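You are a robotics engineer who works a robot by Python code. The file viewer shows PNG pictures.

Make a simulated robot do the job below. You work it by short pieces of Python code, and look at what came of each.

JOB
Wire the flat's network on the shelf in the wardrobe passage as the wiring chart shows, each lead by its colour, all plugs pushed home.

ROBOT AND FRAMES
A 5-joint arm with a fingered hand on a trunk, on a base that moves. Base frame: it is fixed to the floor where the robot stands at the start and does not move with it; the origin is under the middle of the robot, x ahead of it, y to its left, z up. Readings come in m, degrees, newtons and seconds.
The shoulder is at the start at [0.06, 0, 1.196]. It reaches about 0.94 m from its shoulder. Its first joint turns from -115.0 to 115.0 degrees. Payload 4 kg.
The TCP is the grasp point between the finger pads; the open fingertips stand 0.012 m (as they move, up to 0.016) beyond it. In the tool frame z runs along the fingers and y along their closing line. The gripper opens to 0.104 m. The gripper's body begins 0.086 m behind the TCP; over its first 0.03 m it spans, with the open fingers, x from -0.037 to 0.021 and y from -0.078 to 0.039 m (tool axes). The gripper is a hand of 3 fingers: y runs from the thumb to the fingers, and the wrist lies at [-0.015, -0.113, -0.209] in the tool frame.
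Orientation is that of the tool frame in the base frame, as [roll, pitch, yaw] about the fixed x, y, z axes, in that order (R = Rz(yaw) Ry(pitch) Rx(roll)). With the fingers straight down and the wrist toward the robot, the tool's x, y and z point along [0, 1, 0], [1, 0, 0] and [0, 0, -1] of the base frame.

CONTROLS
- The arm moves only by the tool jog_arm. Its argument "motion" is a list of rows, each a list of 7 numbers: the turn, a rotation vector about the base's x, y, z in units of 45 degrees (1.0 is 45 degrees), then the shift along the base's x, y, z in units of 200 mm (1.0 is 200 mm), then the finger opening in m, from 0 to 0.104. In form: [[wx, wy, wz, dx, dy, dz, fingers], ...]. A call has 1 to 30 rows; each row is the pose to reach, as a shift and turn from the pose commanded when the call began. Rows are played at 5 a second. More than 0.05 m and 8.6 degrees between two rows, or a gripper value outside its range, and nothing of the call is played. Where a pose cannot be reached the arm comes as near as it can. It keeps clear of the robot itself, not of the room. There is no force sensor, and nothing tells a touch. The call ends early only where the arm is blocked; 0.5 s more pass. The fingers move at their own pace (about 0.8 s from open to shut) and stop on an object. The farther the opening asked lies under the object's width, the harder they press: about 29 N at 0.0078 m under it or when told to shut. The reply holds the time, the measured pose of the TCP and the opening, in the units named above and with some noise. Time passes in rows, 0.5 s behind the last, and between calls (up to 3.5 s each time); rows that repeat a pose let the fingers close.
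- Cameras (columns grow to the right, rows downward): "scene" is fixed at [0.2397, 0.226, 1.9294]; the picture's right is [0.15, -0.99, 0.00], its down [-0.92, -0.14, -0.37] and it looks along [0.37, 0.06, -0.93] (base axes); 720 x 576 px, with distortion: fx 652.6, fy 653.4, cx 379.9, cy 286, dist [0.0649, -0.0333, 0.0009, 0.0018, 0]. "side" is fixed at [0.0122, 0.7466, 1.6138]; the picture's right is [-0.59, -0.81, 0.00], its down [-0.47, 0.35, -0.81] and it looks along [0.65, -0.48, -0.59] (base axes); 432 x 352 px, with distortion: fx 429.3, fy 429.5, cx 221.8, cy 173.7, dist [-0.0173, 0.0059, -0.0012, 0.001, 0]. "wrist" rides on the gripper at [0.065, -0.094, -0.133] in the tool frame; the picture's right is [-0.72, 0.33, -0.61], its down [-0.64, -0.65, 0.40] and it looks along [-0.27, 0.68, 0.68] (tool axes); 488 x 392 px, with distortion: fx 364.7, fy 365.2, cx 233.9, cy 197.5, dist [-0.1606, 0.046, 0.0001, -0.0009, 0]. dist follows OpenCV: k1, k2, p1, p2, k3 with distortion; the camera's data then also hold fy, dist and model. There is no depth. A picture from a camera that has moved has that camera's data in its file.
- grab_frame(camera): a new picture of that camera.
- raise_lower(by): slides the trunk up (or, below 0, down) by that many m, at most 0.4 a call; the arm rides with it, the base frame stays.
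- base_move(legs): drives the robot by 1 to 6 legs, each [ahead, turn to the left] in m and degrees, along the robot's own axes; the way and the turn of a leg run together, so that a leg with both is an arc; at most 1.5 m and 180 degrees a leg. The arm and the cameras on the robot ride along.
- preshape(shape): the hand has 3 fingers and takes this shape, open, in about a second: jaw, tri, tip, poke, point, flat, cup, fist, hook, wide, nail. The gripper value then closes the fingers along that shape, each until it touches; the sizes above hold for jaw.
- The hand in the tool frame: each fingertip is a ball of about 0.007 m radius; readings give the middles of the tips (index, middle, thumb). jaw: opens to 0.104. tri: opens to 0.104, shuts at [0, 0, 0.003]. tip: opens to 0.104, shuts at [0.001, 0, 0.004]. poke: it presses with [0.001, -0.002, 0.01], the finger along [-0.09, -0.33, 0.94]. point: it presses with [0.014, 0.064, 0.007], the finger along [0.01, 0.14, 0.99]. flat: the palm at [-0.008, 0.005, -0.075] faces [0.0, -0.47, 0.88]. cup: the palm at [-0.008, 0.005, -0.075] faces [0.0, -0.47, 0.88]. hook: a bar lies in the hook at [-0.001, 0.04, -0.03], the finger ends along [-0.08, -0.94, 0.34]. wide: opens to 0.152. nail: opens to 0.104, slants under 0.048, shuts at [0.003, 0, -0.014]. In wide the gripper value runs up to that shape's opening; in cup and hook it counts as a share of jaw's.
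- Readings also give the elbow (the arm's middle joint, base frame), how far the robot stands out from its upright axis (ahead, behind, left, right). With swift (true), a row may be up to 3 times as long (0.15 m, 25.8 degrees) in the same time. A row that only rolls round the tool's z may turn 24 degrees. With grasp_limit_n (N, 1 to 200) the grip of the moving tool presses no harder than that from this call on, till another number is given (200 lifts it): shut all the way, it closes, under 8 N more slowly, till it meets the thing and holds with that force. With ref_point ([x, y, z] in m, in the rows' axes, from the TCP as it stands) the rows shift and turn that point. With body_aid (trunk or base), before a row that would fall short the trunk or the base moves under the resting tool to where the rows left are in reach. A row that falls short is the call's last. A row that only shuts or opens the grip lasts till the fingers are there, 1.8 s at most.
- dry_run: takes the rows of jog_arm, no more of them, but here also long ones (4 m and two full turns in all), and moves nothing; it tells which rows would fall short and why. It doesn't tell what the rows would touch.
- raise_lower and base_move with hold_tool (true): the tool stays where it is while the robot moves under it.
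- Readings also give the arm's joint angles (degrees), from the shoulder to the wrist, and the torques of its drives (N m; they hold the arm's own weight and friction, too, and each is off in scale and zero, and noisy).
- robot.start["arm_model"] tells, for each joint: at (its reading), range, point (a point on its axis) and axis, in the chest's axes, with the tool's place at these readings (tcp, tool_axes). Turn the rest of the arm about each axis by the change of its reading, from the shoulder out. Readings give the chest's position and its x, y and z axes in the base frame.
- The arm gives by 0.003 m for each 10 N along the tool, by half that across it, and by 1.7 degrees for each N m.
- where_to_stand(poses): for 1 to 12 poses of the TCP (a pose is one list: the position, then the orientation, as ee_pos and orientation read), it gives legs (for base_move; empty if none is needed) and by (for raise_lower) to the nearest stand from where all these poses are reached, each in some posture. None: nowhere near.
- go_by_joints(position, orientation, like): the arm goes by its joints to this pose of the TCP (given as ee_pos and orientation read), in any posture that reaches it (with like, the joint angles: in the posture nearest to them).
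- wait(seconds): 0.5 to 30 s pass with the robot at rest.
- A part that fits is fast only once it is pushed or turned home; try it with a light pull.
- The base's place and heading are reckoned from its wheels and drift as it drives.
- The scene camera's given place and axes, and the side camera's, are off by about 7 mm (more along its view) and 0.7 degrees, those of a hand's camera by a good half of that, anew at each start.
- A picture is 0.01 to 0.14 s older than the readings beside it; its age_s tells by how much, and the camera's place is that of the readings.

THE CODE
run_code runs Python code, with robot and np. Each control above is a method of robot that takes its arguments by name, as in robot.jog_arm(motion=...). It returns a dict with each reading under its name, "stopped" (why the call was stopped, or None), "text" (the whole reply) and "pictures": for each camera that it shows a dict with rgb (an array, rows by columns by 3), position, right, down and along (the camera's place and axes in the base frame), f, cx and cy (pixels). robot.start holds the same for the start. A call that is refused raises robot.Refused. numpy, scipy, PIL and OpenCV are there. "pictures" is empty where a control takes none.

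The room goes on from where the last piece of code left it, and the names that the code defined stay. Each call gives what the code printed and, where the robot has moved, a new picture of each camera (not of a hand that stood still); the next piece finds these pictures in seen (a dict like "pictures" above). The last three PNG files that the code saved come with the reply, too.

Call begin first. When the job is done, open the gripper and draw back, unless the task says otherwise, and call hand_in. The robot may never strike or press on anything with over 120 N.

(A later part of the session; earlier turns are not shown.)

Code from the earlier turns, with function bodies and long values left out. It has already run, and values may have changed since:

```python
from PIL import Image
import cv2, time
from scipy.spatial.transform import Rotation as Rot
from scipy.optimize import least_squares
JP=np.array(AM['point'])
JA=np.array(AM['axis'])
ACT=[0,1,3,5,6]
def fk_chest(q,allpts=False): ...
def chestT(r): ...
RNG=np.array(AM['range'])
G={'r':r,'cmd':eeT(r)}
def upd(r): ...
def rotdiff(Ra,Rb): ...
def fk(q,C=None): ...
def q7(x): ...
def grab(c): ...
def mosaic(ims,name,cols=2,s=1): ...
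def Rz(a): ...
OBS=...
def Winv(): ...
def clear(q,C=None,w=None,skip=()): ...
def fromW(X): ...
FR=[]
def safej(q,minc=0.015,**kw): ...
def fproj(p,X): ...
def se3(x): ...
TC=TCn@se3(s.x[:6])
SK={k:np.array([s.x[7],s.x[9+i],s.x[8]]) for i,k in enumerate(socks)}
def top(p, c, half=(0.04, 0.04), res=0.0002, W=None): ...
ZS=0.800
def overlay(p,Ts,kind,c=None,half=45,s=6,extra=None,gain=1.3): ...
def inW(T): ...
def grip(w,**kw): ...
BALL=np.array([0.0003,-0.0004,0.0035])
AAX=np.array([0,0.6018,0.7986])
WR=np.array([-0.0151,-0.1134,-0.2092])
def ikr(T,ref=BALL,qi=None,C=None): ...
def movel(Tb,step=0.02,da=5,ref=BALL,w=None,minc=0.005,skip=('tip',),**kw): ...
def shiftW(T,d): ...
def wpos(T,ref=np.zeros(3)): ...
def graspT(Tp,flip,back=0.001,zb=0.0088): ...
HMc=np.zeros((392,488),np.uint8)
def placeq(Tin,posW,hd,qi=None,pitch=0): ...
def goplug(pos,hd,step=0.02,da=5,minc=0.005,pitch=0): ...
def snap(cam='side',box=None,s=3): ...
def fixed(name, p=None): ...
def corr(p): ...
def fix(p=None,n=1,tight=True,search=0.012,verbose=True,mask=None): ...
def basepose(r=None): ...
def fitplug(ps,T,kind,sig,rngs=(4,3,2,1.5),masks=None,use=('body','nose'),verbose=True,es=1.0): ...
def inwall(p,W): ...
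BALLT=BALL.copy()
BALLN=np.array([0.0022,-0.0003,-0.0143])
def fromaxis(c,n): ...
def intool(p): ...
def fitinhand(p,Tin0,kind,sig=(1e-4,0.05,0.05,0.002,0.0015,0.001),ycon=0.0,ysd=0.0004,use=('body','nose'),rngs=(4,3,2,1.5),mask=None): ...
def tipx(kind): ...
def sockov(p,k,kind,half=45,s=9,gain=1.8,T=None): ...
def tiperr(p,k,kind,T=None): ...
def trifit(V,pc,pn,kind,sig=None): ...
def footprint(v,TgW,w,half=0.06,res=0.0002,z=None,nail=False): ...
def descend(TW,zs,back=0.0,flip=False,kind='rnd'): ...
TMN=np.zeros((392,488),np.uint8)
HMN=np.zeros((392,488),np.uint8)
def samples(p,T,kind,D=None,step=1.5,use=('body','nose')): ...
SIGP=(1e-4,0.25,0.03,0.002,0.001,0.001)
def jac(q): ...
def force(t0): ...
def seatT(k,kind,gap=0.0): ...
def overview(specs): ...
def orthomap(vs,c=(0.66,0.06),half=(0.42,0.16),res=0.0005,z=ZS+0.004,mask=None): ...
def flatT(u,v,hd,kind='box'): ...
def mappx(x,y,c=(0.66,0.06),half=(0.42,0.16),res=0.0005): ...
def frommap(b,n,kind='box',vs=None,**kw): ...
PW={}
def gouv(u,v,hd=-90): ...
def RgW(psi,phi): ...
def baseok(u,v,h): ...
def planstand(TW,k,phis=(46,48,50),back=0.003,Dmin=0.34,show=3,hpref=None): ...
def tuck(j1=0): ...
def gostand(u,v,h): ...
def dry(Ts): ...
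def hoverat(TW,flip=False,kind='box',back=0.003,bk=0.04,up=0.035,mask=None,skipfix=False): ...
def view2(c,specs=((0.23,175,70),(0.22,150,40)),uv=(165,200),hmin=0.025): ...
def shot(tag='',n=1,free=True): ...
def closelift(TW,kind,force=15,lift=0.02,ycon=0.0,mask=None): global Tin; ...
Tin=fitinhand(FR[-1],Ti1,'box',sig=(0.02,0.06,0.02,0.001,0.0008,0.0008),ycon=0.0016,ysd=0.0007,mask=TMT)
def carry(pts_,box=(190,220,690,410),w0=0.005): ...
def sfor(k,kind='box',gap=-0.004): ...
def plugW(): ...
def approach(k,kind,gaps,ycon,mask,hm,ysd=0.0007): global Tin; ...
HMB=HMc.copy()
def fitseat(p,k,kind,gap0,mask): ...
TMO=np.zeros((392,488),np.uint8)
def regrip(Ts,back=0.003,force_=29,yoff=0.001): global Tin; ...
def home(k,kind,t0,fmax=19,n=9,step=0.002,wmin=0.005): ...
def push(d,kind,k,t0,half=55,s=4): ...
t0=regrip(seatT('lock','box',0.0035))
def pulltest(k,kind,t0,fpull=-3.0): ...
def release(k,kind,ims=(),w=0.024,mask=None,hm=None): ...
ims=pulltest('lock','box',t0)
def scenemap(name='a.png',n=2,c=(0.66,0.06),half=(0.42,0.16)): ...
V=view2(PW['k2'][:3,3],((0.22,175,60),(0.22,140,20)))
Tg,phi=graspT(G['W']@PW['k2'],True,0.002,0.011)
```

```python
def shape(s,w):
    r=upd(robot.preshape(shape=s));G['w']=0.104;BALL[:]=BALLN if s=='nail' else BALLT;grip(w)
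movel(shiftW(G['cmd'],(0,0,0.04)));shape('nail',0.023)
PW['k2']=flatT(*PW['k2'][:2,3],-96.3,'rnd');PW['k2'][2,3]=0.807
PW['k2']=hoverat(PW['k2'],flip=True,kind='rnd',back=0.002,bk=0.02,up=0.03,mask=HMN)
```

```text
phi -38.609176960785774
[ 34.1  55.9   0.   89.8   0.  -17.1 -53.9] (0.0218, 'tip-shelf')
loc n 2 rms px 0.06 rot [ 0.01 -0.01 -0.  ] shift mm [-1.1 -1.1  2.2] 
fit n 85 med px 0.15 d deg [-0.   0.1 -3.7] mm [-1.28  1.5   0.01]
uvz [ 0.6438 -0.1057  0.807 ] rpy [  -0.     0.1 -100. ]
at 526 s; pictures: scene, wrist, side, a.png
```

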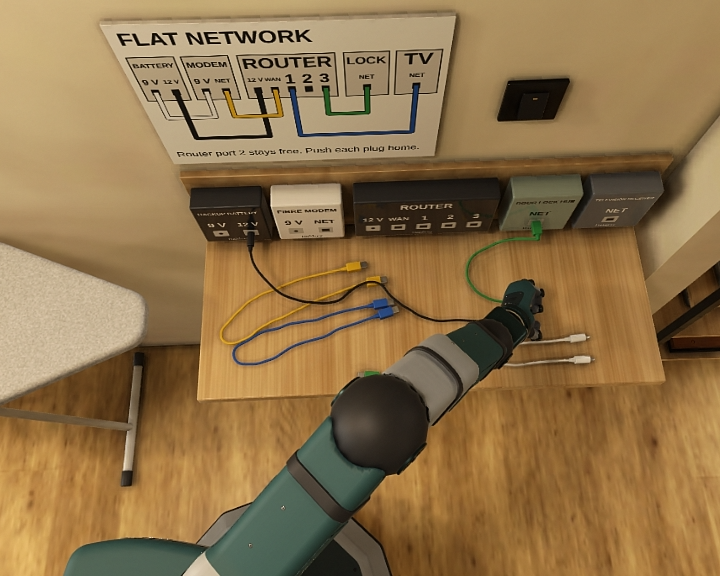

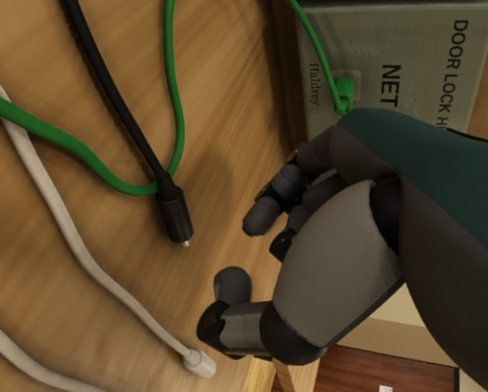

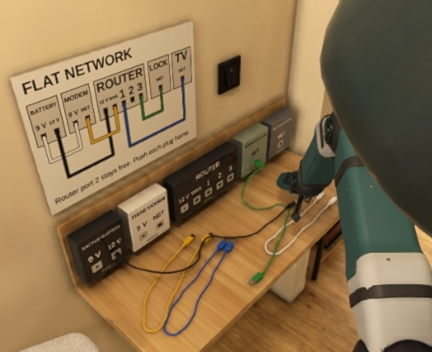

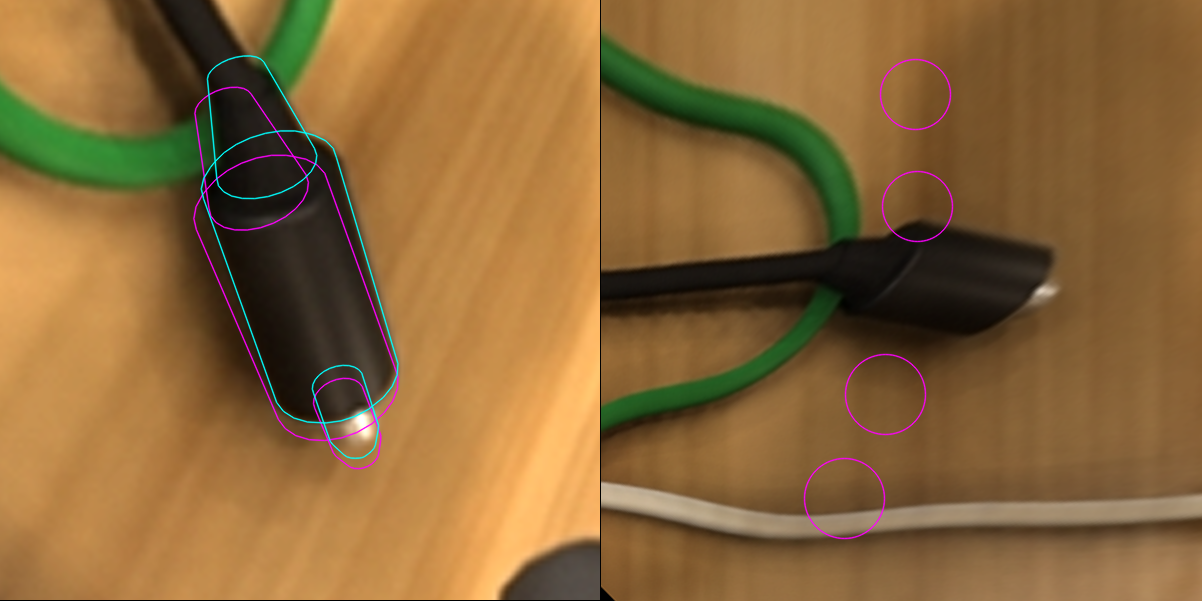

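```python
v=inwall(corr(FR[-1]),G['W']);T=flatT(0.6432,-0.1062,-96.3,'rnd');T[2,3]=0.8075
PW['k2']=fitplug(v,T,'rnd',[1e-4,.1,.005,.002,.002,.0005],masks=[HMN],use=('body',),rngs=(5,3,2,1.5));print(inW(G['W']@PW['k2']))
Tg,phi=graspT(G['W']@PW['k2'],True,0.002,0.028);movel(Tg,minc=-0.02)
ims=descend(PW['k2'],(0.014,0.010,0.0085,0.007),back=0.002,flip=True)
mosaic(ims,'b.png',5)
```

```text
fit n 86 med px 0.09 d deg [-0.   3.5 -0. ] mm [-1.05 -0.23  0.2 ]
uvz [ 0.6431 -0.1051  0.8077] rpy [ -0.    3.5 -96.3]
localize: too few 0 0
0.014 None [-0.68, -20.77, 0.52, -5.4, 0.03, -0.75, 0.03] [[0.0021, 0.0191, -0.014], [0.0023, -0.0192, -0.0153]]
localize: too few 0 0
0.01 None [-0.64, -20.67, 0.13, -5.23, -0.04, -0.74, 0.01] [[0.0021, 0.0191, -0.014], [0.0023, -0.0192, -0.0153]]
localize: too few 0 0
0.0085 None [-0.63, -20.68, 0.25, -5.35, 0.02, -0.72, 0.06] [[0.0021, 0.0191, -0.014], [0.0023, -0.0192, -0.0153]]
localize: too few 0 0
0.007 None [-0.35, -20.17, 0.29, -4.98, 0.04, -0.68, 0.05] [[0.0021, 0.0191, -0.014], [0.0023, -0.0192, -0.0153]]
at 532 s; pictures: scene, wrist, side, b.png
```

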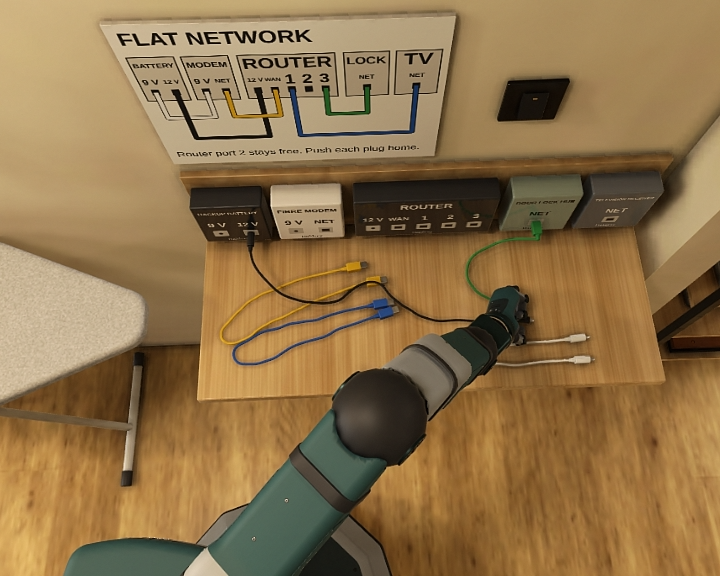

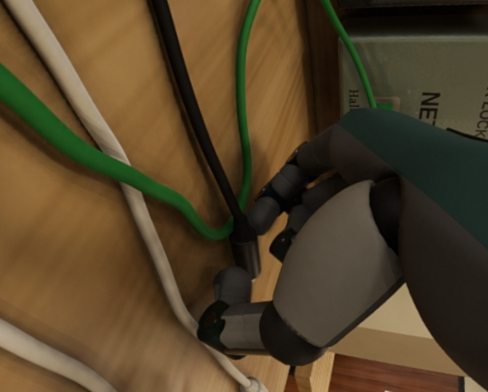

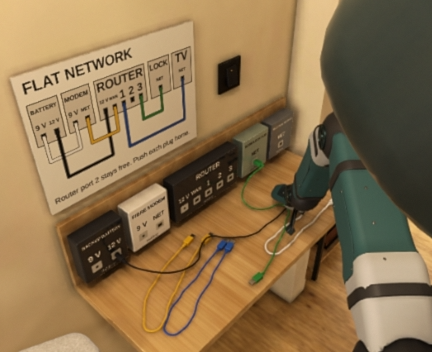

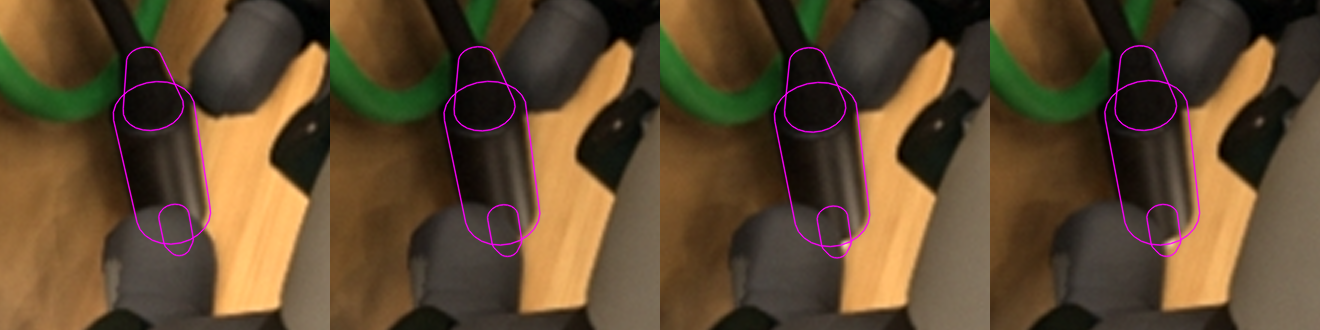

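```python
movel(shiftW(G['cmd'],(0,0,-0.001)),minc=-0.02)
closelift(PW['k2'],'rnd',force=5,lift=0.015,ycon=-0.0015,mask=TMN)
```

```text
localize: too few 0 0
0.0102 [[0.0043, 0.0104, -0.0133], [0.0027, -0.0133, -0.0162]]
0.0087 [[0.0028, 0.0107, -0.0135], [0.0041, -0.0135, -0.0149]]
inhand n 46 med 0.38 d deg [0.  1.5 0.2] mm [ 1.44 -1.07 -1.08] | centre [ -0.8  -1.4 -12.6] axis [-0.724  0.004  0.689] phi_rel 136.4
at 536 s; pictures: scene, wrist, side, a.png
```

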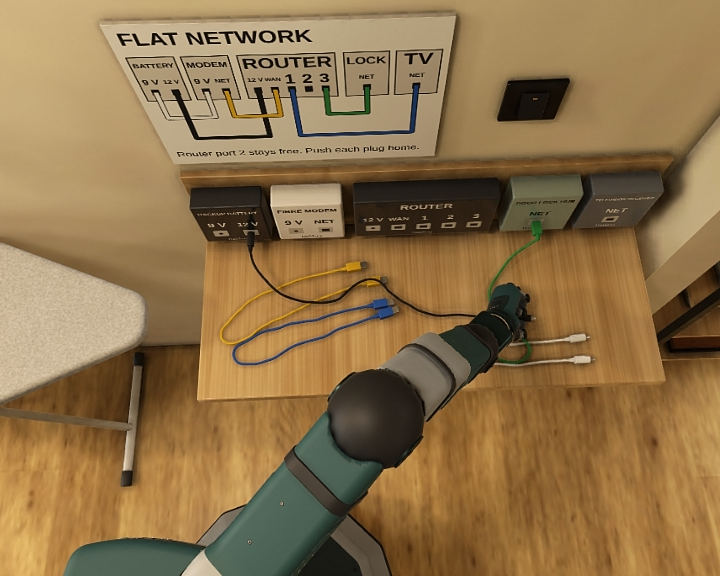

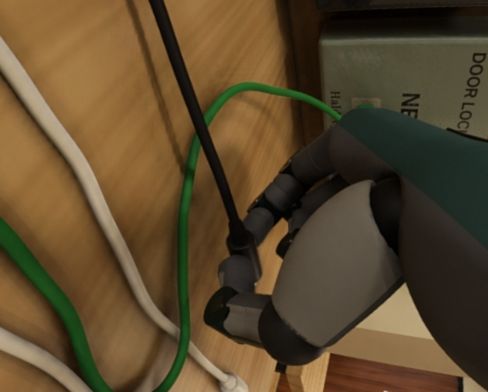

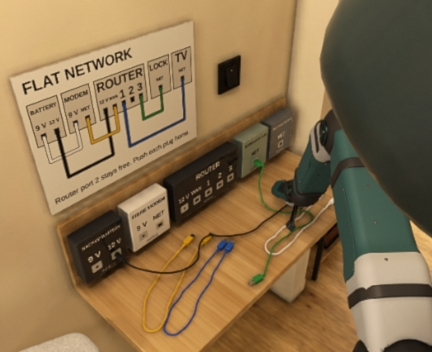

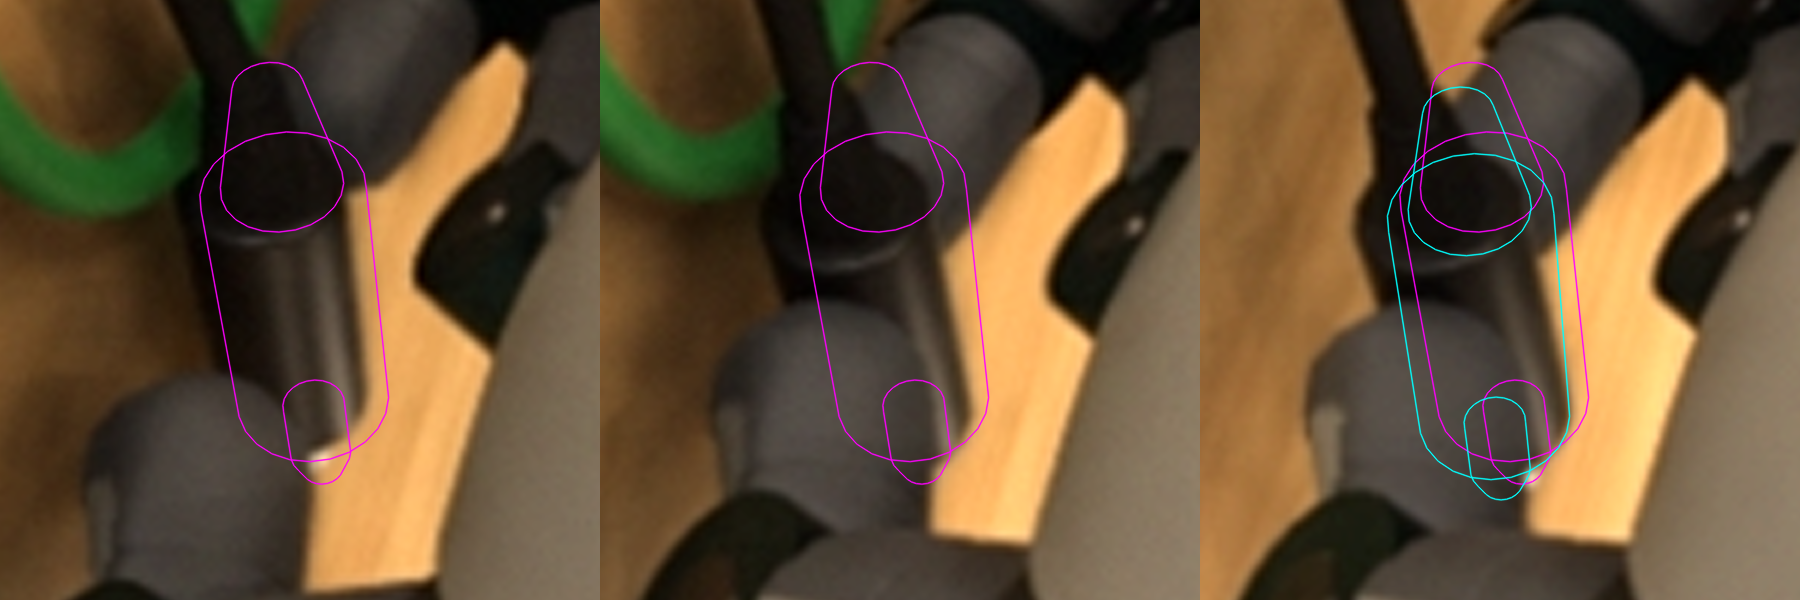

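```python
import inspect, types
p=shot('push',3)
Image.fromarray((p['rgb']*1.4).clip(0,255).astype(np.uint8)).resize((976,784),Image.LANCZOS).save('w.png')
Image.fromarray(overlay(intool(p),[Tin],'rnd',half=60,s=7,gain=2.2)).save('b.png')
mosaic([snap('scene',box=(170,190,720,440),s=2.6),snap('side',s=3)],'a.png',1)
print(basepose(),inW(G['cmd']@Tin),G['r']['width'])
```

```text
(np.float64(0.12359874747391829), np.float64(0.4033049838393944), np.float64(-13.174501185094199)) uvz [ 0.6419 -0.1064  0.8215] rpy [  0.    5.1 -96.1] 0.0087
at 537 s; pictures: scene, wrist, side, w.png, b.png, a.png
```

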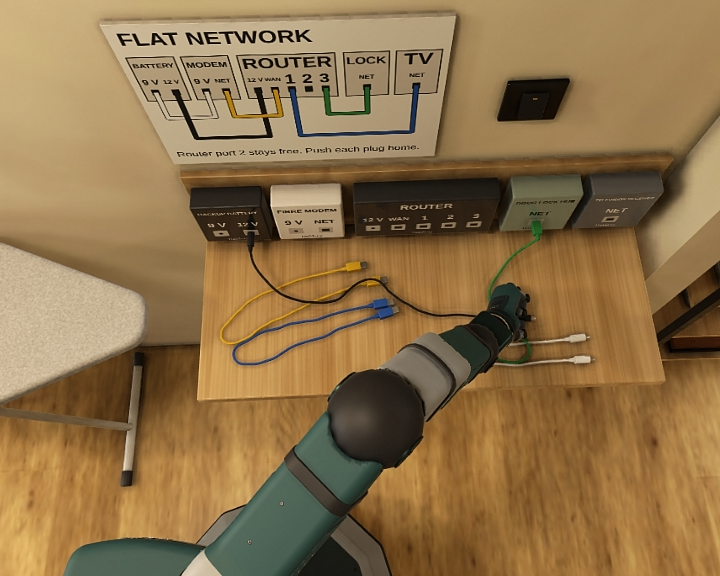

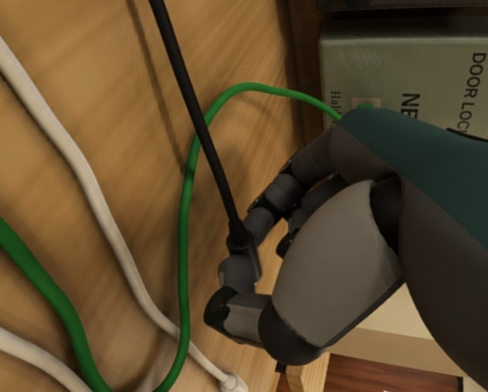

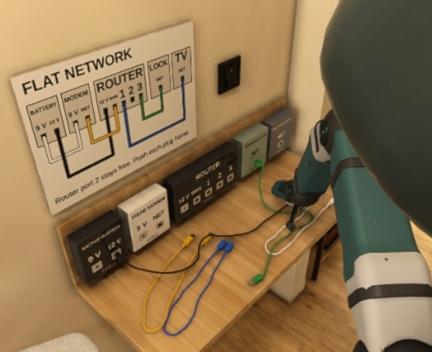

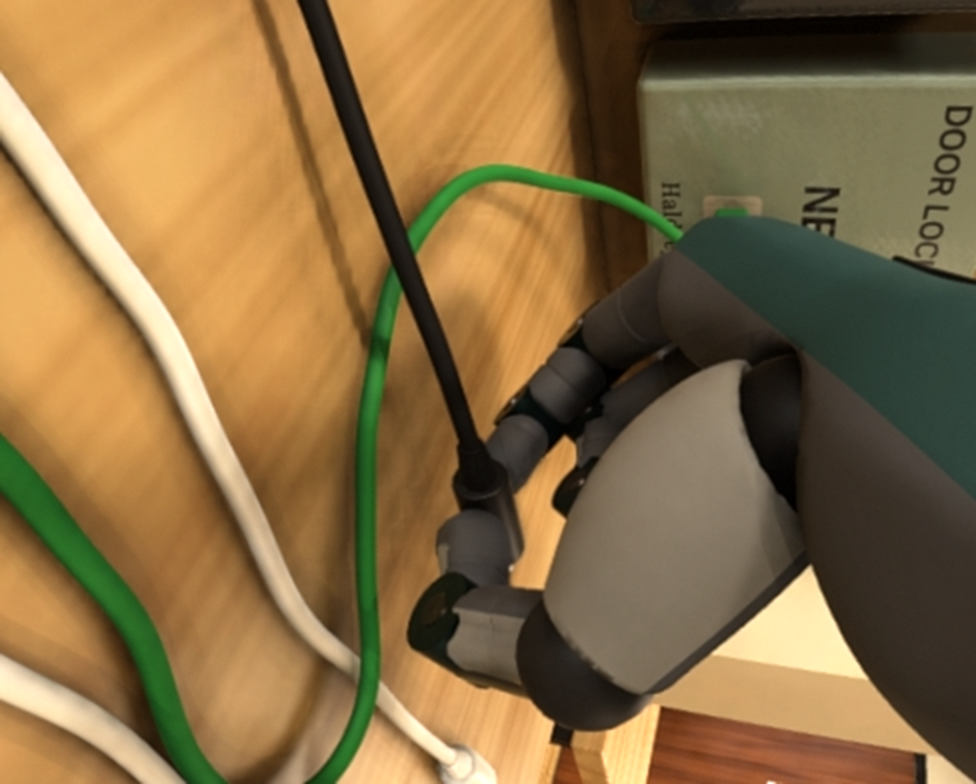

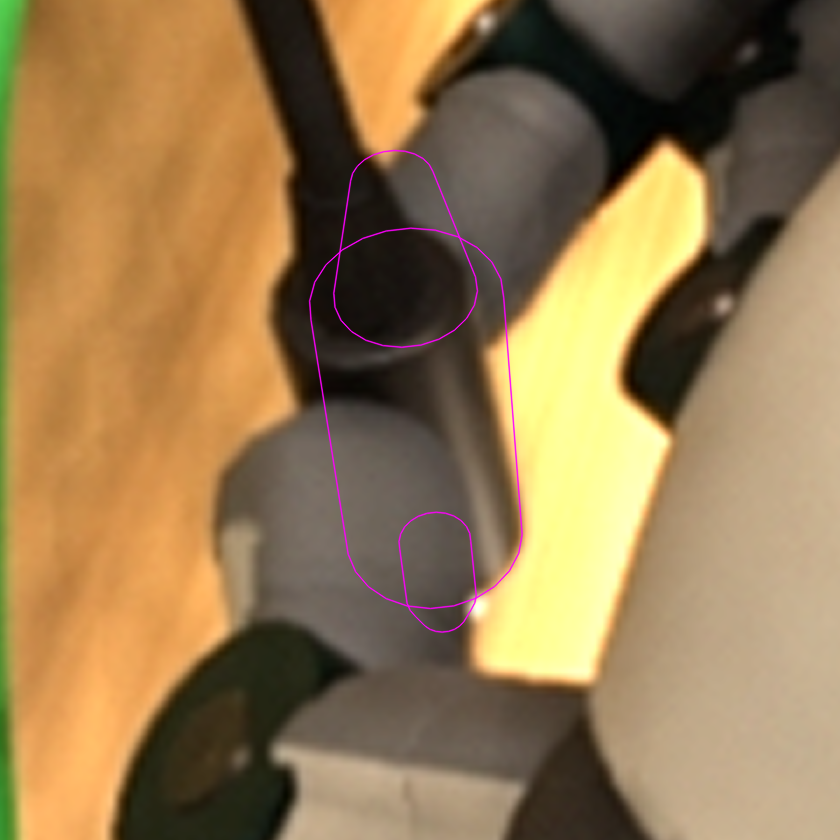

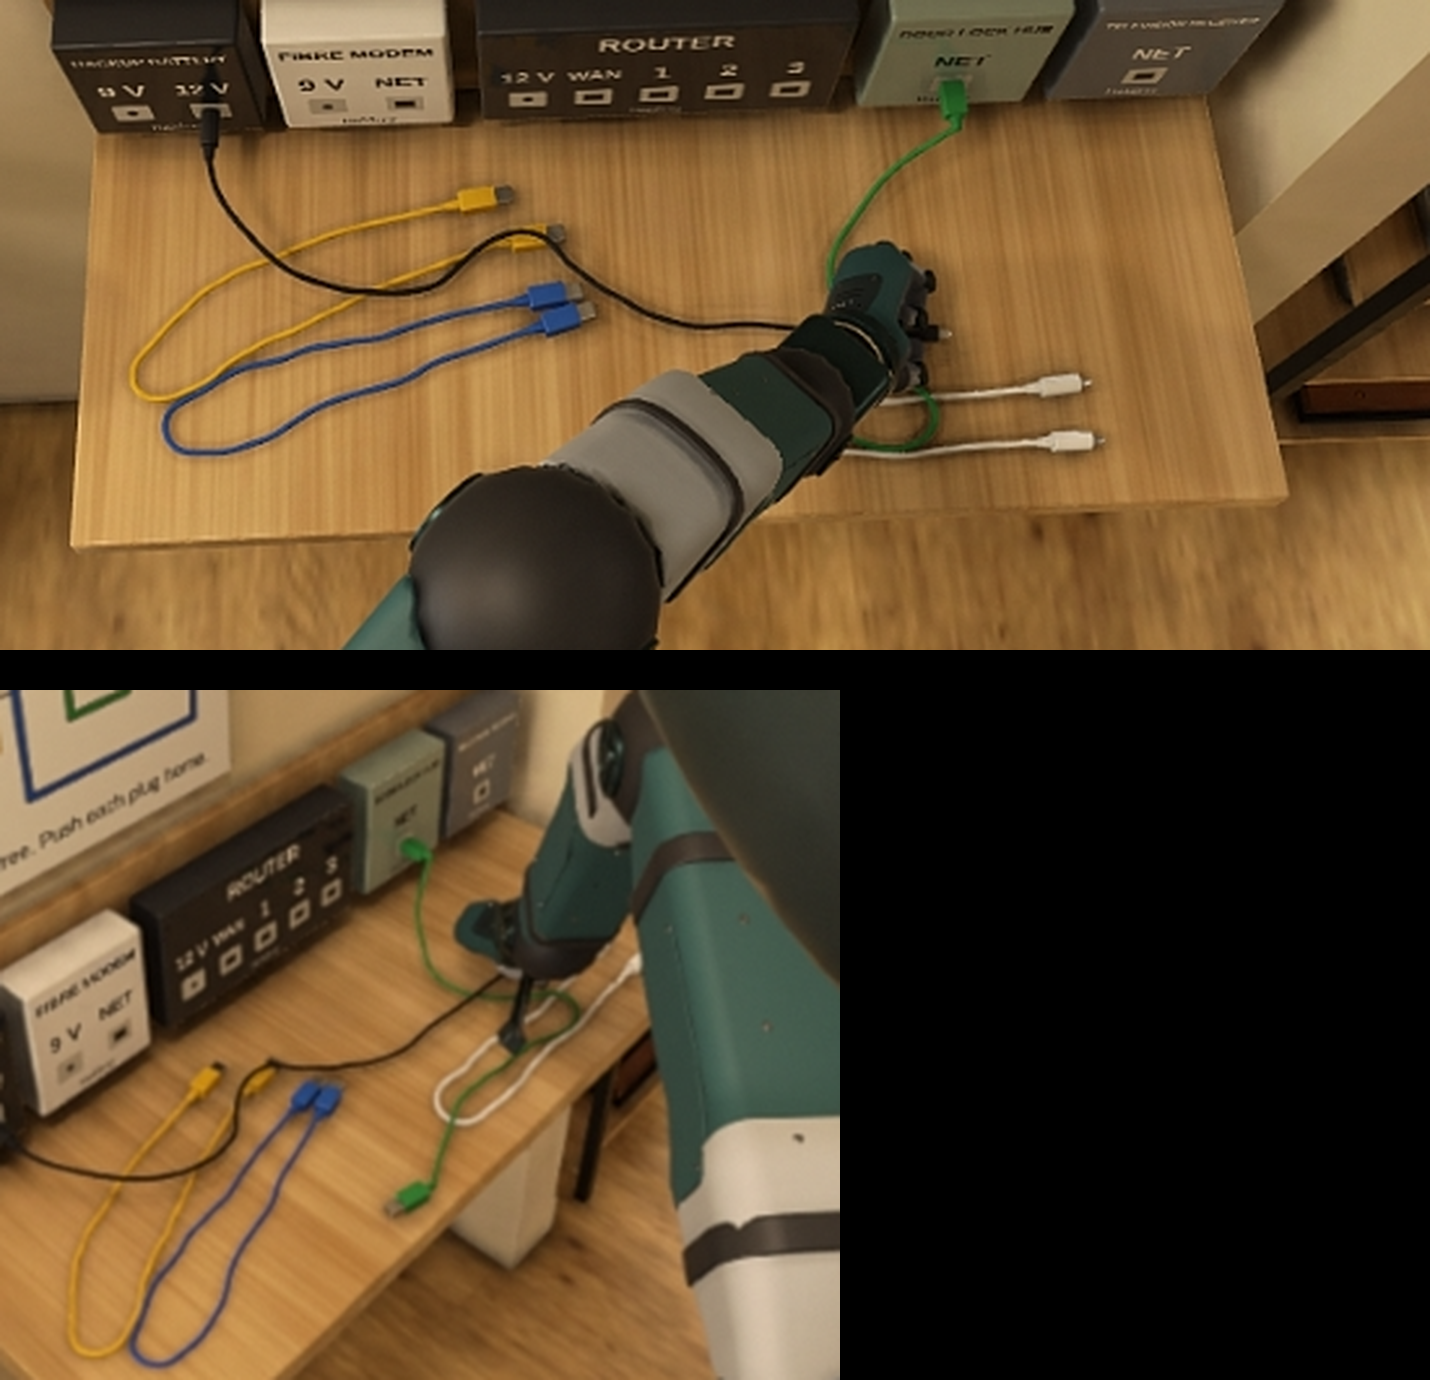

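```python
print(AAX,WR,OBS)
# mask for thumb in this picture (drawn by hand from the zoomed crop)
c=np.round(fproj(intool(p),Tin[:3,3])[0]);z2p=lambda pts:(np.array(pts,float)/7+(c-60))
TML=np.zeros((392,488),np.uint8)
cv2.fillPoly(TML,[np.round(z2p([(205,500),(235,430),(290,400),(345,390),(410,410),(455,470),(475,560),(470,680),(600,690),(600,840),(100,840)])).astype(np.int32)],1)
T0=Tin@se3(np.array([0,0.0,0,0,0,0.0]))
best=[]
for dy in(-0.15,0,0.15):
    T1=Tin@se3(np.array([0,dy,0,0,0,-0.001]))
    best.append(fitinhand(p,T1,'rnd',sig=(1e-4,0.25,0.03,0.003,0.001,0.002),ycon=-0.0014,ysd=0.0005,use=('body',),rngs=(6,4,3,2,1.5),mask=TML))
Image.fromarray(overlay(intool(p),best,'rnd',half=45,s=9,gain=2.4)).save('b.png')
```

```text
[0.     0.6018 0.7986] [-0.0151 -0.1134 -0.2092] {'shelf': ([0.52, -0.35, 0.77], [0.9, 0.475, 0.8]), 'boxes': ([np.float64(0.8095964262153285), -0.335, 0.83], [0.9, 0.462, 0.967]), 'back': ([0.85, -0.33, 0.8], [0.9, 0.49, 1.01]), 'wall': ([0.86, -0.4, 0], [1.2, 3, 3]), 'pillar': ([0.73, -0.5, 0], [1.2, -0.355, 3]), 'iron': ([0.5, 0.54, 0.7], [0.87, 2, 0.92]), 'rack': ([0.6, -1.3, 0], [1.2, -0.48, 2.0]), 'wardrobe': ([-1.2, -0.5, 0], [-0.5, 3, 3])}
inhand n 80 med 0.20 d deg [-0.   1.4 -0.3] mm [-0.4  -0.25 -0.04] | centre [  0.3  -1.6 -12.1] axis [-0.805 -0.002  0.593] phi_rel 143.6
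inhand n 80 med 0.19 d deg [-0.  -7.2 -0.3] mm [-0.39 -0.25 -0.1 ] | centre [  0.3  -1.6 -12.1] axis [-0.805 -0.001  0.593] phi_rel 143.6
inhand n 80 med 0.19 d deg [ -0.  -15.8  -0.3] mm [-0.38 -0.25 -0.15] | centre [  0.3  -1.6 -12.1] axis [-0.805 -0.001  0.594] phi_rel 143.6
at 537 s; pictures: b.png
```

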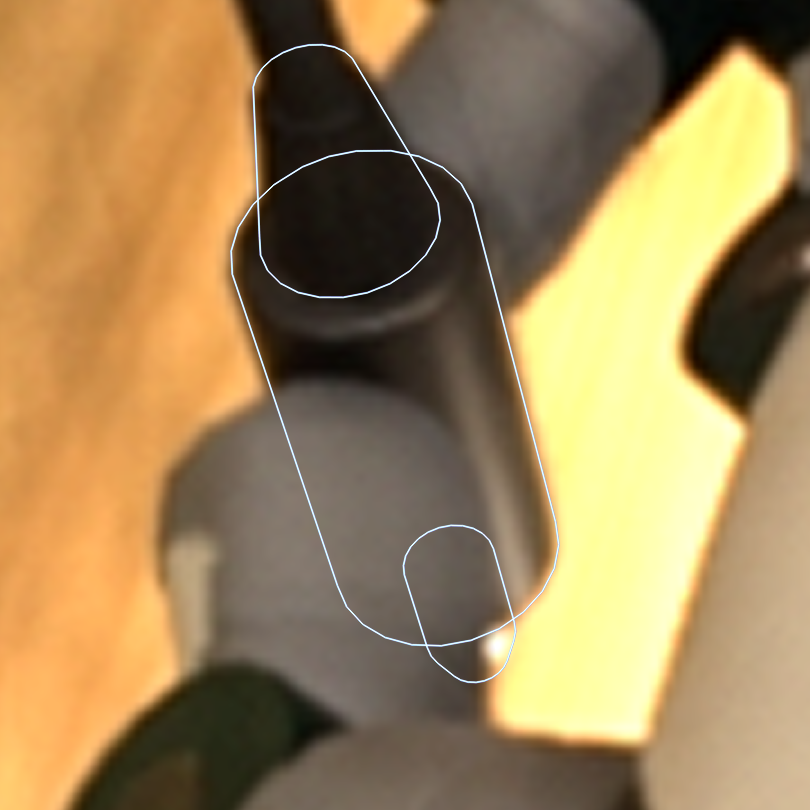

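```python
Tin=best[0]
def chestat(u,v,h):
    C=np.eye(4);C[:3,:3]=Rz(h);C[:3,3]=[u,v,(Winv()@chestT(G['r']))[2,3]];return G['W']@C
def placeC(Tin,posW,hd,C,qi=None,pitch=0):
    P=fromW(posW);h=G['W'][:3,:3]@Rz(hd)@np.array([np.cos(np.radians(pitch)),0,np.sin(np.radians(pitch))]);qi=np.array(G['r']['joint angles']) if qi is None else np.array(qi)
    def f(x):
        M=fk(q7(x),C)@Tin;return np.r_[(M[:3,3]-P)*10,M[:3,0]-h,0.002*(M[2,2]-1)]
    lo=np.array([-105.5,-17,5,-108,-165]);hi=np.array([105.5,150,143,108,165])
    s=least_squares(f,np.clip(qi[ACT],lo+.01,hi-.01),bounds=(lo,hi),x_scale=50);q=q7(s.x)
    return q,fk(q,C),np.linalg.norm(s.fun[:6])
cI=SK['r12']-np.array([0.013,0,0])
for u,v,h in[(0.124,0.403,-13),(0.2,0.385,-13),(0.26,0.37,-13),(0.2,0.25,-13),(0.2,0.15,-13),(0.2,0.0,-13),(0.2,-0.15,-13),(0.24,-0.3,0)]:
    C=chestat(u,v,h)
    for q0 in([0,50,0,90,0,-20,-50],[0,50,0,60,0,20,-120],[0,30,0,90,0,60,-120]):
        q,T,e=placeC(Tin,cI,0,C,q0)
        if e<1e-3:
            M=Winv()@T;print((u,v,h),q[ACT].round(0),'toolz',M[:3,2].round(2),'tooly',M[:3,1].round(2),clear(q,C,0.009,skip=('tip',)),'cam',wpos(T@TC).round(3),'base %.3f'%baseok(u,v,h))
```

```text
at 537 s; pictures: none, as the robot has not moved
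```

```python
for u,v,h in[(0.124,0.403,-13),(0.26,0.37,-13),(0.2,0.15,-13),(0.2,0.0,-13),(0.2,-0.15,-13),(0.24,-0.3,0),(0.28,-0.45,0)]:
    C=chestat(u,v,h)
    for q0 in([0,50,0,90,0,-20,-50],[0,30,0,90,0,60,-120]):
        q,T,e=placeC(Tin,cI,0,C,q0)
        M=Winv()@T;print((u,v,h),'e %.4f'%e,q[ACT].round(0),'z',M[:3,2].round(2),'y',M[:3,1].round(2),clear(q,C,0.009,skip=('tip',)),'cam',wpos(T@TC).round(3))
print(Tin[:3,0]@AAX)
```

```text
(0.124, 0.403, -13) e 0.2697 [  43.  150.   30.  -91. -157.] z [ 0.41 -0.71 -0.57] y [ 0.17  0.67 -0.72] (-0.0344, 'wrist-iron') cam [0.668 0.167 0.982]
(0.124, 0.403, -13) e 0.5309 [  57.   85.   52.  -29. -165.] z [ 0.7   0.01 -0.72] y [0.45 0.77 0.45] (0.0075, 'finger-boxes') cam [0.631 0.128 0.873]
(0.26, 0.37, -13) e 0.2462 [  35.  138.   69. -108. -153.] z [ 0.39 -0.66 -0.64] y [-0.05  0.68 -0.73] (-0.0216, 'wrist-iron') cam [0.699 0.148 1.001]
(0.26, 0.37, -13) e 0.4643 [  53.   67.   85.  -43. -165.] z [ 0.69  0.06 -0.72] y [0.39 0.8  0.45] (0.0094, 'finger-boxes') cam [0.633 0.117 0.873]
(0.2, 0.15, -13) e 0.0966 [  22.  102.   70. -108. -110.] z [ 0.51  0.09 -0.85] y [-0.01  1.    0.1 ] (0.0116, 'thumb-boxes') cam [0.68  0.049 0.927]
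(0.2, 0.15, -13) e 0.0621 [  30.   70.   80.  -41. -165.] z [ 0.61  0.33 -0.72] y [0.05 0.89 0.45] (0.0152, 'finger-boxes') cam [0.665 0.05  0.873]
(0.2, 0.0, -13) e 0.1842 [  24.   91.   68. -108.  -82.] z [ 0.44  0.55 -0.71] y [-0.02  0.8   0.6 ] (0.0061, 'palm-boxes') cam [0.689 0.025 0.87 ]
(0.2, 0.0, -13) e 0.0260 [ 63.  71.  89. -67. -89.] z [0.57 0.82 0.07] y [ 0.   -0.09  1.  ] (-0.0277, 'cam-shelf') cam [0.673 0.102 0.761]
(0.2, -0.15, -13) e 0.3298 [  20.   95.   58. -108.  -69.] z [ 0.31  0.75 -0.59] y [-0.1   0.64  0.76] (-0.0082, 'palm-boxes') cam [0.71  0.011 0.845]
(0.2, -0.15, -13) e 0.2846 [  37.   71.   76.  -55. -109.] z [ 0.35  0.92 -0.16] y [-0.06  0.19  0.98] (-0.03, 'cam-shelf') cam [0.7   0.043 0.78 ]
(0.24, -0.3, 0) e 0.5051 [  23.  100.   51. -108.  -66.] z [ 0.17  0.83 -0.54] y [-0.21  0.56  0.8 ] (-0.0306, 'palm-boxes') cam [ 0.74  -0.003  0.834]
(0.24, -0.3, 0) e 0.4938 [  30.   76.   63.  -45. -124.] z [ 0.17  0.93 -0.32] y [-0.19  0.35  0.92] (-0.0283, 'palm-boxes') cam [0.736 0.009 0.798]
(0.28, -0.45, 0) e 0.6616 [  10.  112.   34. -107.  -73.] z [ 0.09  0.85 -0.53] y [-0.41  0.51  0.75] (-0.04, 'palm-boxes') cam [ 0.774 -0.011  0.829]
(0.28, -0.45, 0) e 0.6616 [  10.   92.   34.  -27. -143.] z [ 0.09  0.85 -0.53] y [-0.41  0.51  0.75] (-0.04, 'palm-boxes') cam [ 0.774 -0.011  0.829]
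0.47265079909631524
at 537 s; pictures: none, as the robot has not moved
```

```python
C=chestat(*basepose());print((C-chestT(G['r'])).round(4))
q=np.array(G['r']['joint angles']);print((Winv()@fk(q,C)).round(3));print((Winv()@G['cmd']).round(3))
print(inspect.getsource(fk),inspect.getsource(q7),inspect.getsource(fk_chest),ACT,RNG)
for r_ in(-53,-90,-114,-150,0,50):
    M=Winv()@fk(q7([-13,40,105,7,r_]),chestat(0.2,0.15,-13));print(r_,(M[:3,:3]@AAX).round(2),(M@Tin)[:3,0].round(2),(M@Tin)[:3,3].round(3))
```

```text
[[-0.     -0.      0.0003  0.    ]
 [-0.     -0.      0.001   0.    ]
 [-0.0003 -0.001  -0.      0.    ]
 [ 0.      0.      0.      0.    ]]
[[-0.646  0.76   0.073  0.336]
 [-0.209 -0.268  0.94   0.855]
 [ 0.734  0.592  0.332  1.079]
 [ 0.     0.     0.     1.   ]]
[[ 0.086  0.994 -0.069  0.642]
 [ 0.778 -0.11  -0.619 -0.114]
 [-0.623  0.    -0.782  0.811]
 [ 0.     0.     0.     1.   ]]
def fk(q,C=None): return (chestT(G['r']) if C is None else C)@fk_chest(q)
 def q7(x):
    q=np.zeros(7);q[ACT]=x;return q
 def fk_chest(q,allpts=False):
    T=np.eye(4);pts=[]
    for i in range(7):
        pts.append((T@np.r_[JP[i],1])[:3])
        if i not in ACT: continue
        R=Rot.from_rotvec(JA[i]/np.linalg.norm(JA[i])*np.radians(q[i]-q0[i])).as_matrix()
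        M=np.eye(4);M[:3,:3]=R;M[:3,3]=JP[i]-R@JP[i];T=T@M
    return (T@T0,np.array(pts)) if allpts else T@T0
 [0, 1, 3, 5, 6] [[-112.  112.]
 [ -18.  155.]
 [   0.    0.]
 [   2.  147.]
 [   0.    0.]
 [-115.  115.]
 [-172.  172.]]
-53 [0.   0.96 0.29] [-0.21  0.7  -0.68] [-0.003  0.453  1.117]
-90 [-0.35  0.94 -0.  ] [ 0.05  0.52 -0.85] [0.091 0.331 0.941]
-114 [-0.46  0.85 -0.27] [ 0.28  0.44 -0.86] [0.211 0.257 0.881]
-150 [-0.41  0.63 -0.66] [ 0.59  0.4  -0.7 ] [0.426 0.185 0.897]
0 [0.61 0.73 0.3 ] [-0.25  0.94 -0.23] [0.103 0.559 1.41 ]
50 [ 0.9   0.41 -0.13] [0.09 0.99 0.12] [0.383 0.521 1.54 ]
at 537 s; pictures: none, as the robot has not moved
```

```python
am=robot.start['arm_model'];print(am)
```

```text
{'at': [-69.78, -17.24, 0.0, 132.81, 0.0, 27.43, 0.84], 'range': [[-112.0, 112.0], [-18.0, 155.0], [0.0, 0.0], [2.0, 147.0], [0.0, 0.0], [-115.0, 115.0], [-172.0, 172.0]], 'point': [[0.06, -0.0001, -0.0999], [0.06, -0.0001, 0.0001], [0.0496, -0.0285, 0.0973], [0.0376, -0.0611, 0.3353], [0.0785, 0.0501, 0.32], [0.1537, 0.2543, 0.2159], [0.1683, 0.2938, 0.16]], 'axis': [[0.0, 0.0001, -1.0], [-0.9384, 0.3456, 0.0001], [0.0, 0.0, 0.0], [-0.9384, 0.3456, 0.0001], [0.0, 0.0, 0.0], [-0.9384, 0.3456, 0.0001], [0.2079, 0.5648, -0.7986]], 'slides': [False, False, False, False, False, False, False], 'tcp': [0.1783, 0.3663, 0.0068], 'tool_axes': [[-0.9342, 0.3566, 0.0089], [0.3566, 0.9343, 0.0], [-0.0084, 0.0031, -1.0]]}
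at 537 s; pictures: none, as the robot has not moved
```

```python
import dis
def gl(code):
    s={i.argval for i in dis.get_instructions(code) if i.opname=='LOAD_GLOBAL'}
    for c_ in code.co_consts:
        if isinstance(c_,types.CodeType):s|=gl(c_)
    return s
dep={}
for k_,v_ in list(globals().items()):
    if isinstance(v_,types.FunctionType) and v_.__globals__ is globals():
        for g_ in gl(v_.__code__):
            if g_ in globals() and not callable(globals()[g_]) and not isinstance(globals()[g_],types.ModuleType):dep.setdefault(g_,[]).append(k_)
for k_,v_ in dep.items():print(k_,v_[:6])
```

```text
JA ['fk_chest']
ACT ['fk_chest', 'q7', 'ik', 'ikr', 'placeq', 'jac']
q0 ['fk_chest']
JP ['fk_chest', 'shoulder']
T0 ['fk_chest']
G ['upd', 'fk', 'ik', 'play', 'movej', 'stat']
RNG ['ik']
robot ['play', 'grab', 'drive', 'trunk', 'dry', '_shot']
RW ['toW']
OBS ['clear']
TC ['camof', 'corr', 'intool', 'descend']
pw ['camof']
ROUND ['tmpl', 'sockov']
TCn ['fn']
keys ['f']
Tys ['f']
Es ['f']
V ['f']
DIM ['f', 'parts', 'plugT', 'samples', 'plugfrompx', 'tipx']
TCg ['toolsrc']
cen ['px2w']
UF ['px2w']
PAT ['addpat', 'localize']
ORT ['addpat']
ZS ['plugT', 'graspT', 'plugfrompx', 'view2', 'footprint', 'scenemap']
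WR ['misaz', 'vfor', 'planstand', 'sfor']
AAX ['misaz', 'planstand']
BALL ['solvephi', 'graspT', 'pick', 'prep', 'fitinhand', 'footprint']
Tin ['goplug', 'gonear', 'pick', 'sockpose', 'sockov', 'tiperr']
FIX ['fixed']
HMc ['reloc', 'fix', 'trueW', 'view2', 'orthomap', 'frommap']
HM ['reloc']
TM ['fitinhand']
SK ['sockpose', 'sockov', 'tiperr', 'push', 'seatT', 'planstand']
HMB ['push', 'regrip', 'release']
TUCK ['tuck']
FR ['_shot']
SIGP ['closelift', 'approach']
SIGB ['closelift']
TMO ['release']
BALLT ['shape']
BALLN ['shape']
c ['z2p']
at 537 s; pictures: none, as the robot has not moved
```

```python
q0=np.array(am['at'],float)
for nm,R_ in(('rows',np.array(am['tool_axes']).T),('cols',np.array(am['tool_axes']))):
    T0=np.eye(4);T0[:3,:3]=Rot.from_matrix(R_).as_matrix();T0[:3,3]=am['tcp']
    M=fk(G['r']['joint angles']);print(nm,((M[:3,3]-G['cmd'][:3,3])*1e3).round(1),np.degrees(rotdiff(M[:3,:3],G['cmd'][:3,:3])).round(2),(np.linalg.inv(T0)@np.r_[JP[5],1])[:3].round(4),(T0[:3,:3].T@JA[6]).round(4))
print(WR,AAX)
```

```text
rows [-2.8  1.5 -1.1] [-0.08  0.35  0.18] [-0.0151 -0.1134 -0.2092] [0.     0.6018 0.7986]
cols [-2.8  1.5 -1.1] [-1.04  0.08  0.29] [-0.0187 -0.1128 -0.2093] [0.0139 0.5993 0.8004]
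[-0.0151 -0.1134 -0.2092] [0.     0.6018 0.7986]
at 537 s; pictures: none, as the robot has not moved
```

```python
_Q0=np.array(am['at'],float);_T0=np.eye(4);_T0[:3,:3]=Rot.from_matrix(np.array(am['tool_axes']).T).as_matrix();_T0[:3,3]=am['tcp'];_JP=np.array(JP,float).copy();_JA=np.array(JA,float).copy()
q0=_Q0.copy();T0=_T0.copy()
def fk_chest(q,allpts=False):
    T=np.eye(4);pts=[]
    for i in range(7):
        pts.append((T@np.r_[_JP[i],1])[:3])
        if i not in ACT: continue
        R=Rot.from_rotvec(_JA[i]/np.linalg.norm(_JA[i])*np.radians(q[i]-_Q0[i])).as_matrix()
        M=np.eye(4);M[:3,:3]=R;M[:3,3]=_JP[i]-R@_JP[i];T=T@M
    return (T@_T0,np.array(pts)) if allpts else T@_T0
for u,v,h in[(0.124,0.403,-13),(0.26,0.37,-13),(0.2,0.15,-13),(0.2,0.0,-13),(0.2,-0.15,-13),(0.28,-0.3,0)]:
    C=chestat(u,v,h)
    for qq in([0,50,0,90,0,0,-110],):
        q,T,e=placeC(Tin,cI,0,C,qq)
        M=Winv()@T;print((u,v,h),'e %.4f'%e,q[ACT].round(0),'z',M[:3,2].round(2),'y',M[:3,1].round(2),clear(q,C,0.009,skip=('tip',)),'cam',wpos(T@TC).round(3))
```

```text
(0.124, 0.403, -13) e 0.0000 [   5.   50.   91.   10. -135.] z [ 0.59 -0.64 -0.48] y [-0.   0.6 -0.8] (0.0153, 'thumb-boxes') cam [0.672 0.143 0.98 ]
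(0.26, 0.37, -13) e 0.0000 [   6.   36.  122.   -8. -136.] z [ 0.59 -0.65 -0.47] y [-0.    0.59 -0.81] (0.0153, 'thumb-boxes') cam [0.672 0.145 0.98 ]
(0.2, 0.15, -13) e 0.0000 [ -19.   37.  114.   -0. -108.] z [ 0.59 -0.52 -0.62] y [-0.    0.76 -0.64] (0.0153, 'thumb-boxes') cam [0.672 0.118 0.974]
(0.2, 0.0, -13) e 0.0000 [-33.  40. 109.   1. -91.] z [ 0.59 -0.42 -0.69] y [-0.    0.85 -0.52] (0.0153, 'thumb-boxes') cam [0.672 0.102 0.967]
(0.2, -0.15, -13) e 0.0000 [-46.  46.  96.   3. -76.] z [ 0.59 -0.31 -0.74] y [-0.    0.92 -0.39] (0.0153, 'thumb-boxes') cam [0.672 0.087 0.958]
(0.28, -0.3, 0) e 0.0000 [-46.  48.  97.  -8. -59.] z [ 0.59 -0.12 -0.8 ] y [-0.    0.99 -0.15] (0.0153, 'thumb-boxes') cam [0.672 0.067 0.938]
at 537 s; pictures: none, as the robot has not moved
```

```python
sync_=None
grip(0.0,grasp_limit_n=14);p=shot('push',2);print(G['r']['width'],G['r']['fingertips'][::2])
Tin=fitinhand(p,Tin,'rnd',sig=SIGP,ycon=-0.0014,ysd=0.0005,use=('body',),rngs=(4,3,2,1.5),mask=TML)
Image.fromarray(overlay(intool(p),[Tin],'rnd',half=45,s=6,gain=2.4)).save('b.png')
qq=None
for pos,hd in[((0.63,-0.07,0.88),-90),((0.59,0.0,0.97),-80),((0.55,0.12,1.02),-65),((0.55,0.25,1.02),-45),((0.6,0.27,0.97),-25),((0.68,0.19,0.9),-5),((0.75,0.156,0.865),0)]:
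    q,T,e=placeq(Tin,pos,hd,qq);qq=q;print(pos,hd,'%.4f'%e,q[ACT].round(0),clear(q))
```

```text
0.0072 [[0.0031, 0.0101, -0.013], [0.0024, -0.0125, -0.0155]]
inhand n 79 med 0.19 d deg [-0.  -0.4 -0.4] mm [ 0.83 -0.14 -0.18] | centre [ -0.3  -1.8 -11.5] axis [-0.81  -0.008  0.587] phi_rel 144.1
(0.63, -0.07, 0.88) -90 0.0000 [ 31.  45.  97.  -5. -60.] (0.0597, 'tip-shelf')
(0.59, 0.0, 0.97) -80 0.0000 [ 28.  26. 112.   6. -69.] (0.149, 'tip-shelf')
(0.55, 0.12, 1.02) -65 0.0000 [ 20.   6. 129.  11. -77.] (0.1986, 'tip-shelf')
(0.55, 0.25, 1.02) -45 0.0000 [  4.  -3. 140.  11. -82.] (0.1984, 'tip-shelf')
(0.6, 0.27, 0.97) -25 0.0000 [ -1.  11. 134.   7. -99.] (0.1482, 'tip-shelf')
(0.68, 0.19, 0.9) -5 0.0000 [   5.   32.  118.    2. -129.] (0.0786, 'tip-shelf')
(0.75, 0.156, 0.865) 0 0.0000 [   6.   45.  102.    4. -136.] (0.0439, 'tip-shelf')
at 538 s; pictures: scene, wrist, side, b.png
```

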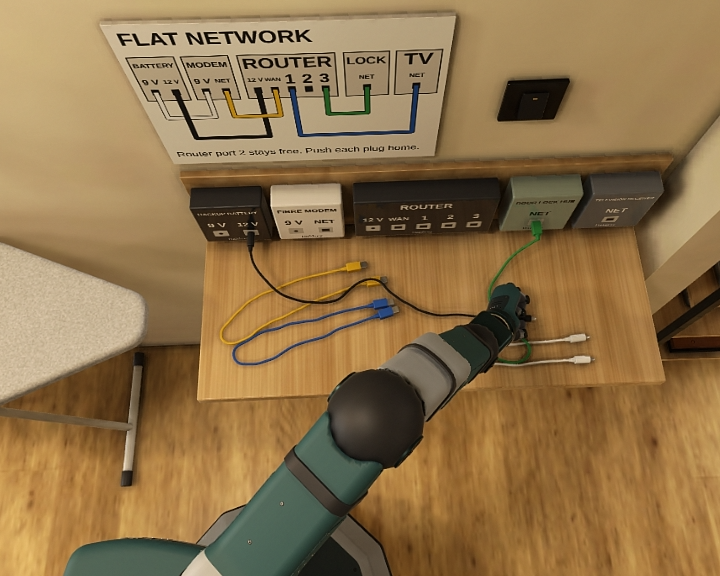

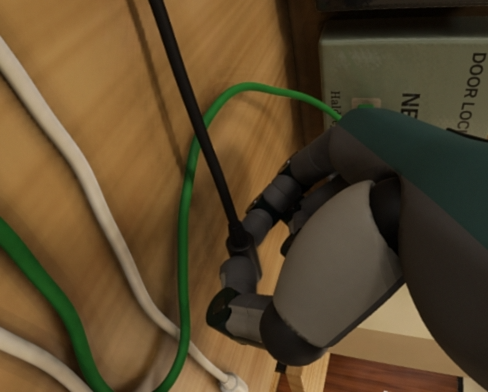

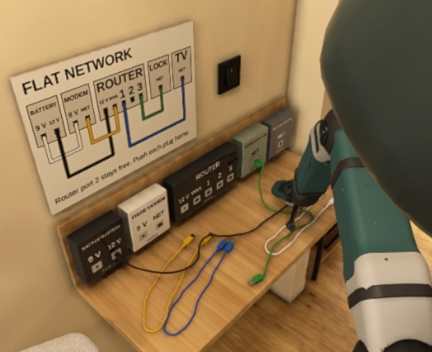

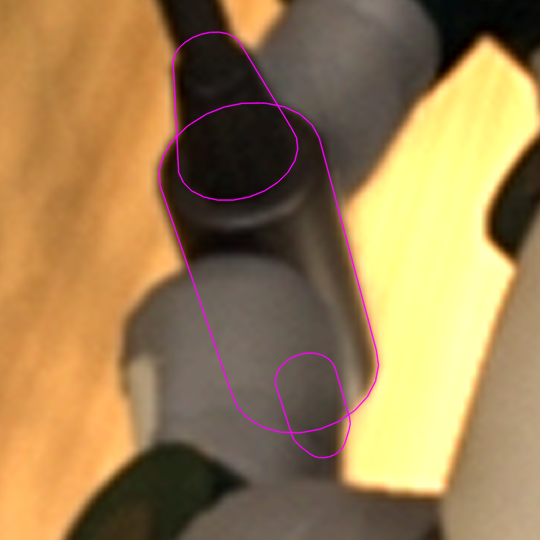

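```python
def carryr(pts_,mask=None,ycon=-0.0014,fit=True,box=(170,190,690,420),minc=0.005):
    global Tin
    ims=[];ov=[]
    for pos,hd in pts_:
        goplug(pos,hd,step=0.012,da=4,minc=minc);ims.append(snap('scene',box=box,s=1.8));print('w',G['r']['width'])
        if G['r']['width']<0.004:print('LOST');break
        if fit:
            p=shot('push');Tin=fitinhand(p,Tin,'rnd',sig=SIGP,ycon=ycon,ysd=0.0005,use=('body',),rngs=(5,4,3,2,1.5),mask=mask);ov.append(overlay(intool(p),[Tin],'rnd',half=45,s=4,gain=2.0))
    mosaic(ims,'a.png',2)
    if ov:mosaic(ov,'b.png',4)
carryr([((0.635,-0.075,0.86),-92),((0.61,-0.03,0.92),-85),((0.59,0.02,0.97),-80)],TML)
```

```text
plug at uvz [ 0.635 -0.075  0.86 ] rpy [ -7.8  -0.  -92. ] (0.0399, 'tip-shelf')
w 0.0072
inhand n 79 med 0.22 d deg [-0.  -0.2 -0. ] mm [-0.03  0.06  0.05] | centre [ -0.3  -1.7 -11.5] axis [-0.811 -0.009  0.584] phi_rel 144.2
plug at uvz [ 0.61 -0.03  0.92] rpy [-14.5  -0.  -85. ] (0.0992, 'tip-shelf')
w 0.008
inhand n 80 med 0.18 d deg [-0.  -1.4  0.5] mm [-0.47  0.12  0.07] | centre [  0.1  -1.6 -11.8] axis [-0.825  0.     0.565] phi_rel 145.6
plug at uvz [0.59 0.02 0.97] rpy [-17.2  -0.  -80. ] (0.1489, 'tip-shelf')
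w 0.008
inhand n 81 med 0.19 d deg [-0.  -0.5  0.7] mm [0.21 0.05 0.1 ] | centre [ -0.2  -1.5 -11.8] axis [-0.83   0.013  0.558] phi_rel 146.1
at 544 s; pictures: scene, wrist, side, a.png, b.png
```

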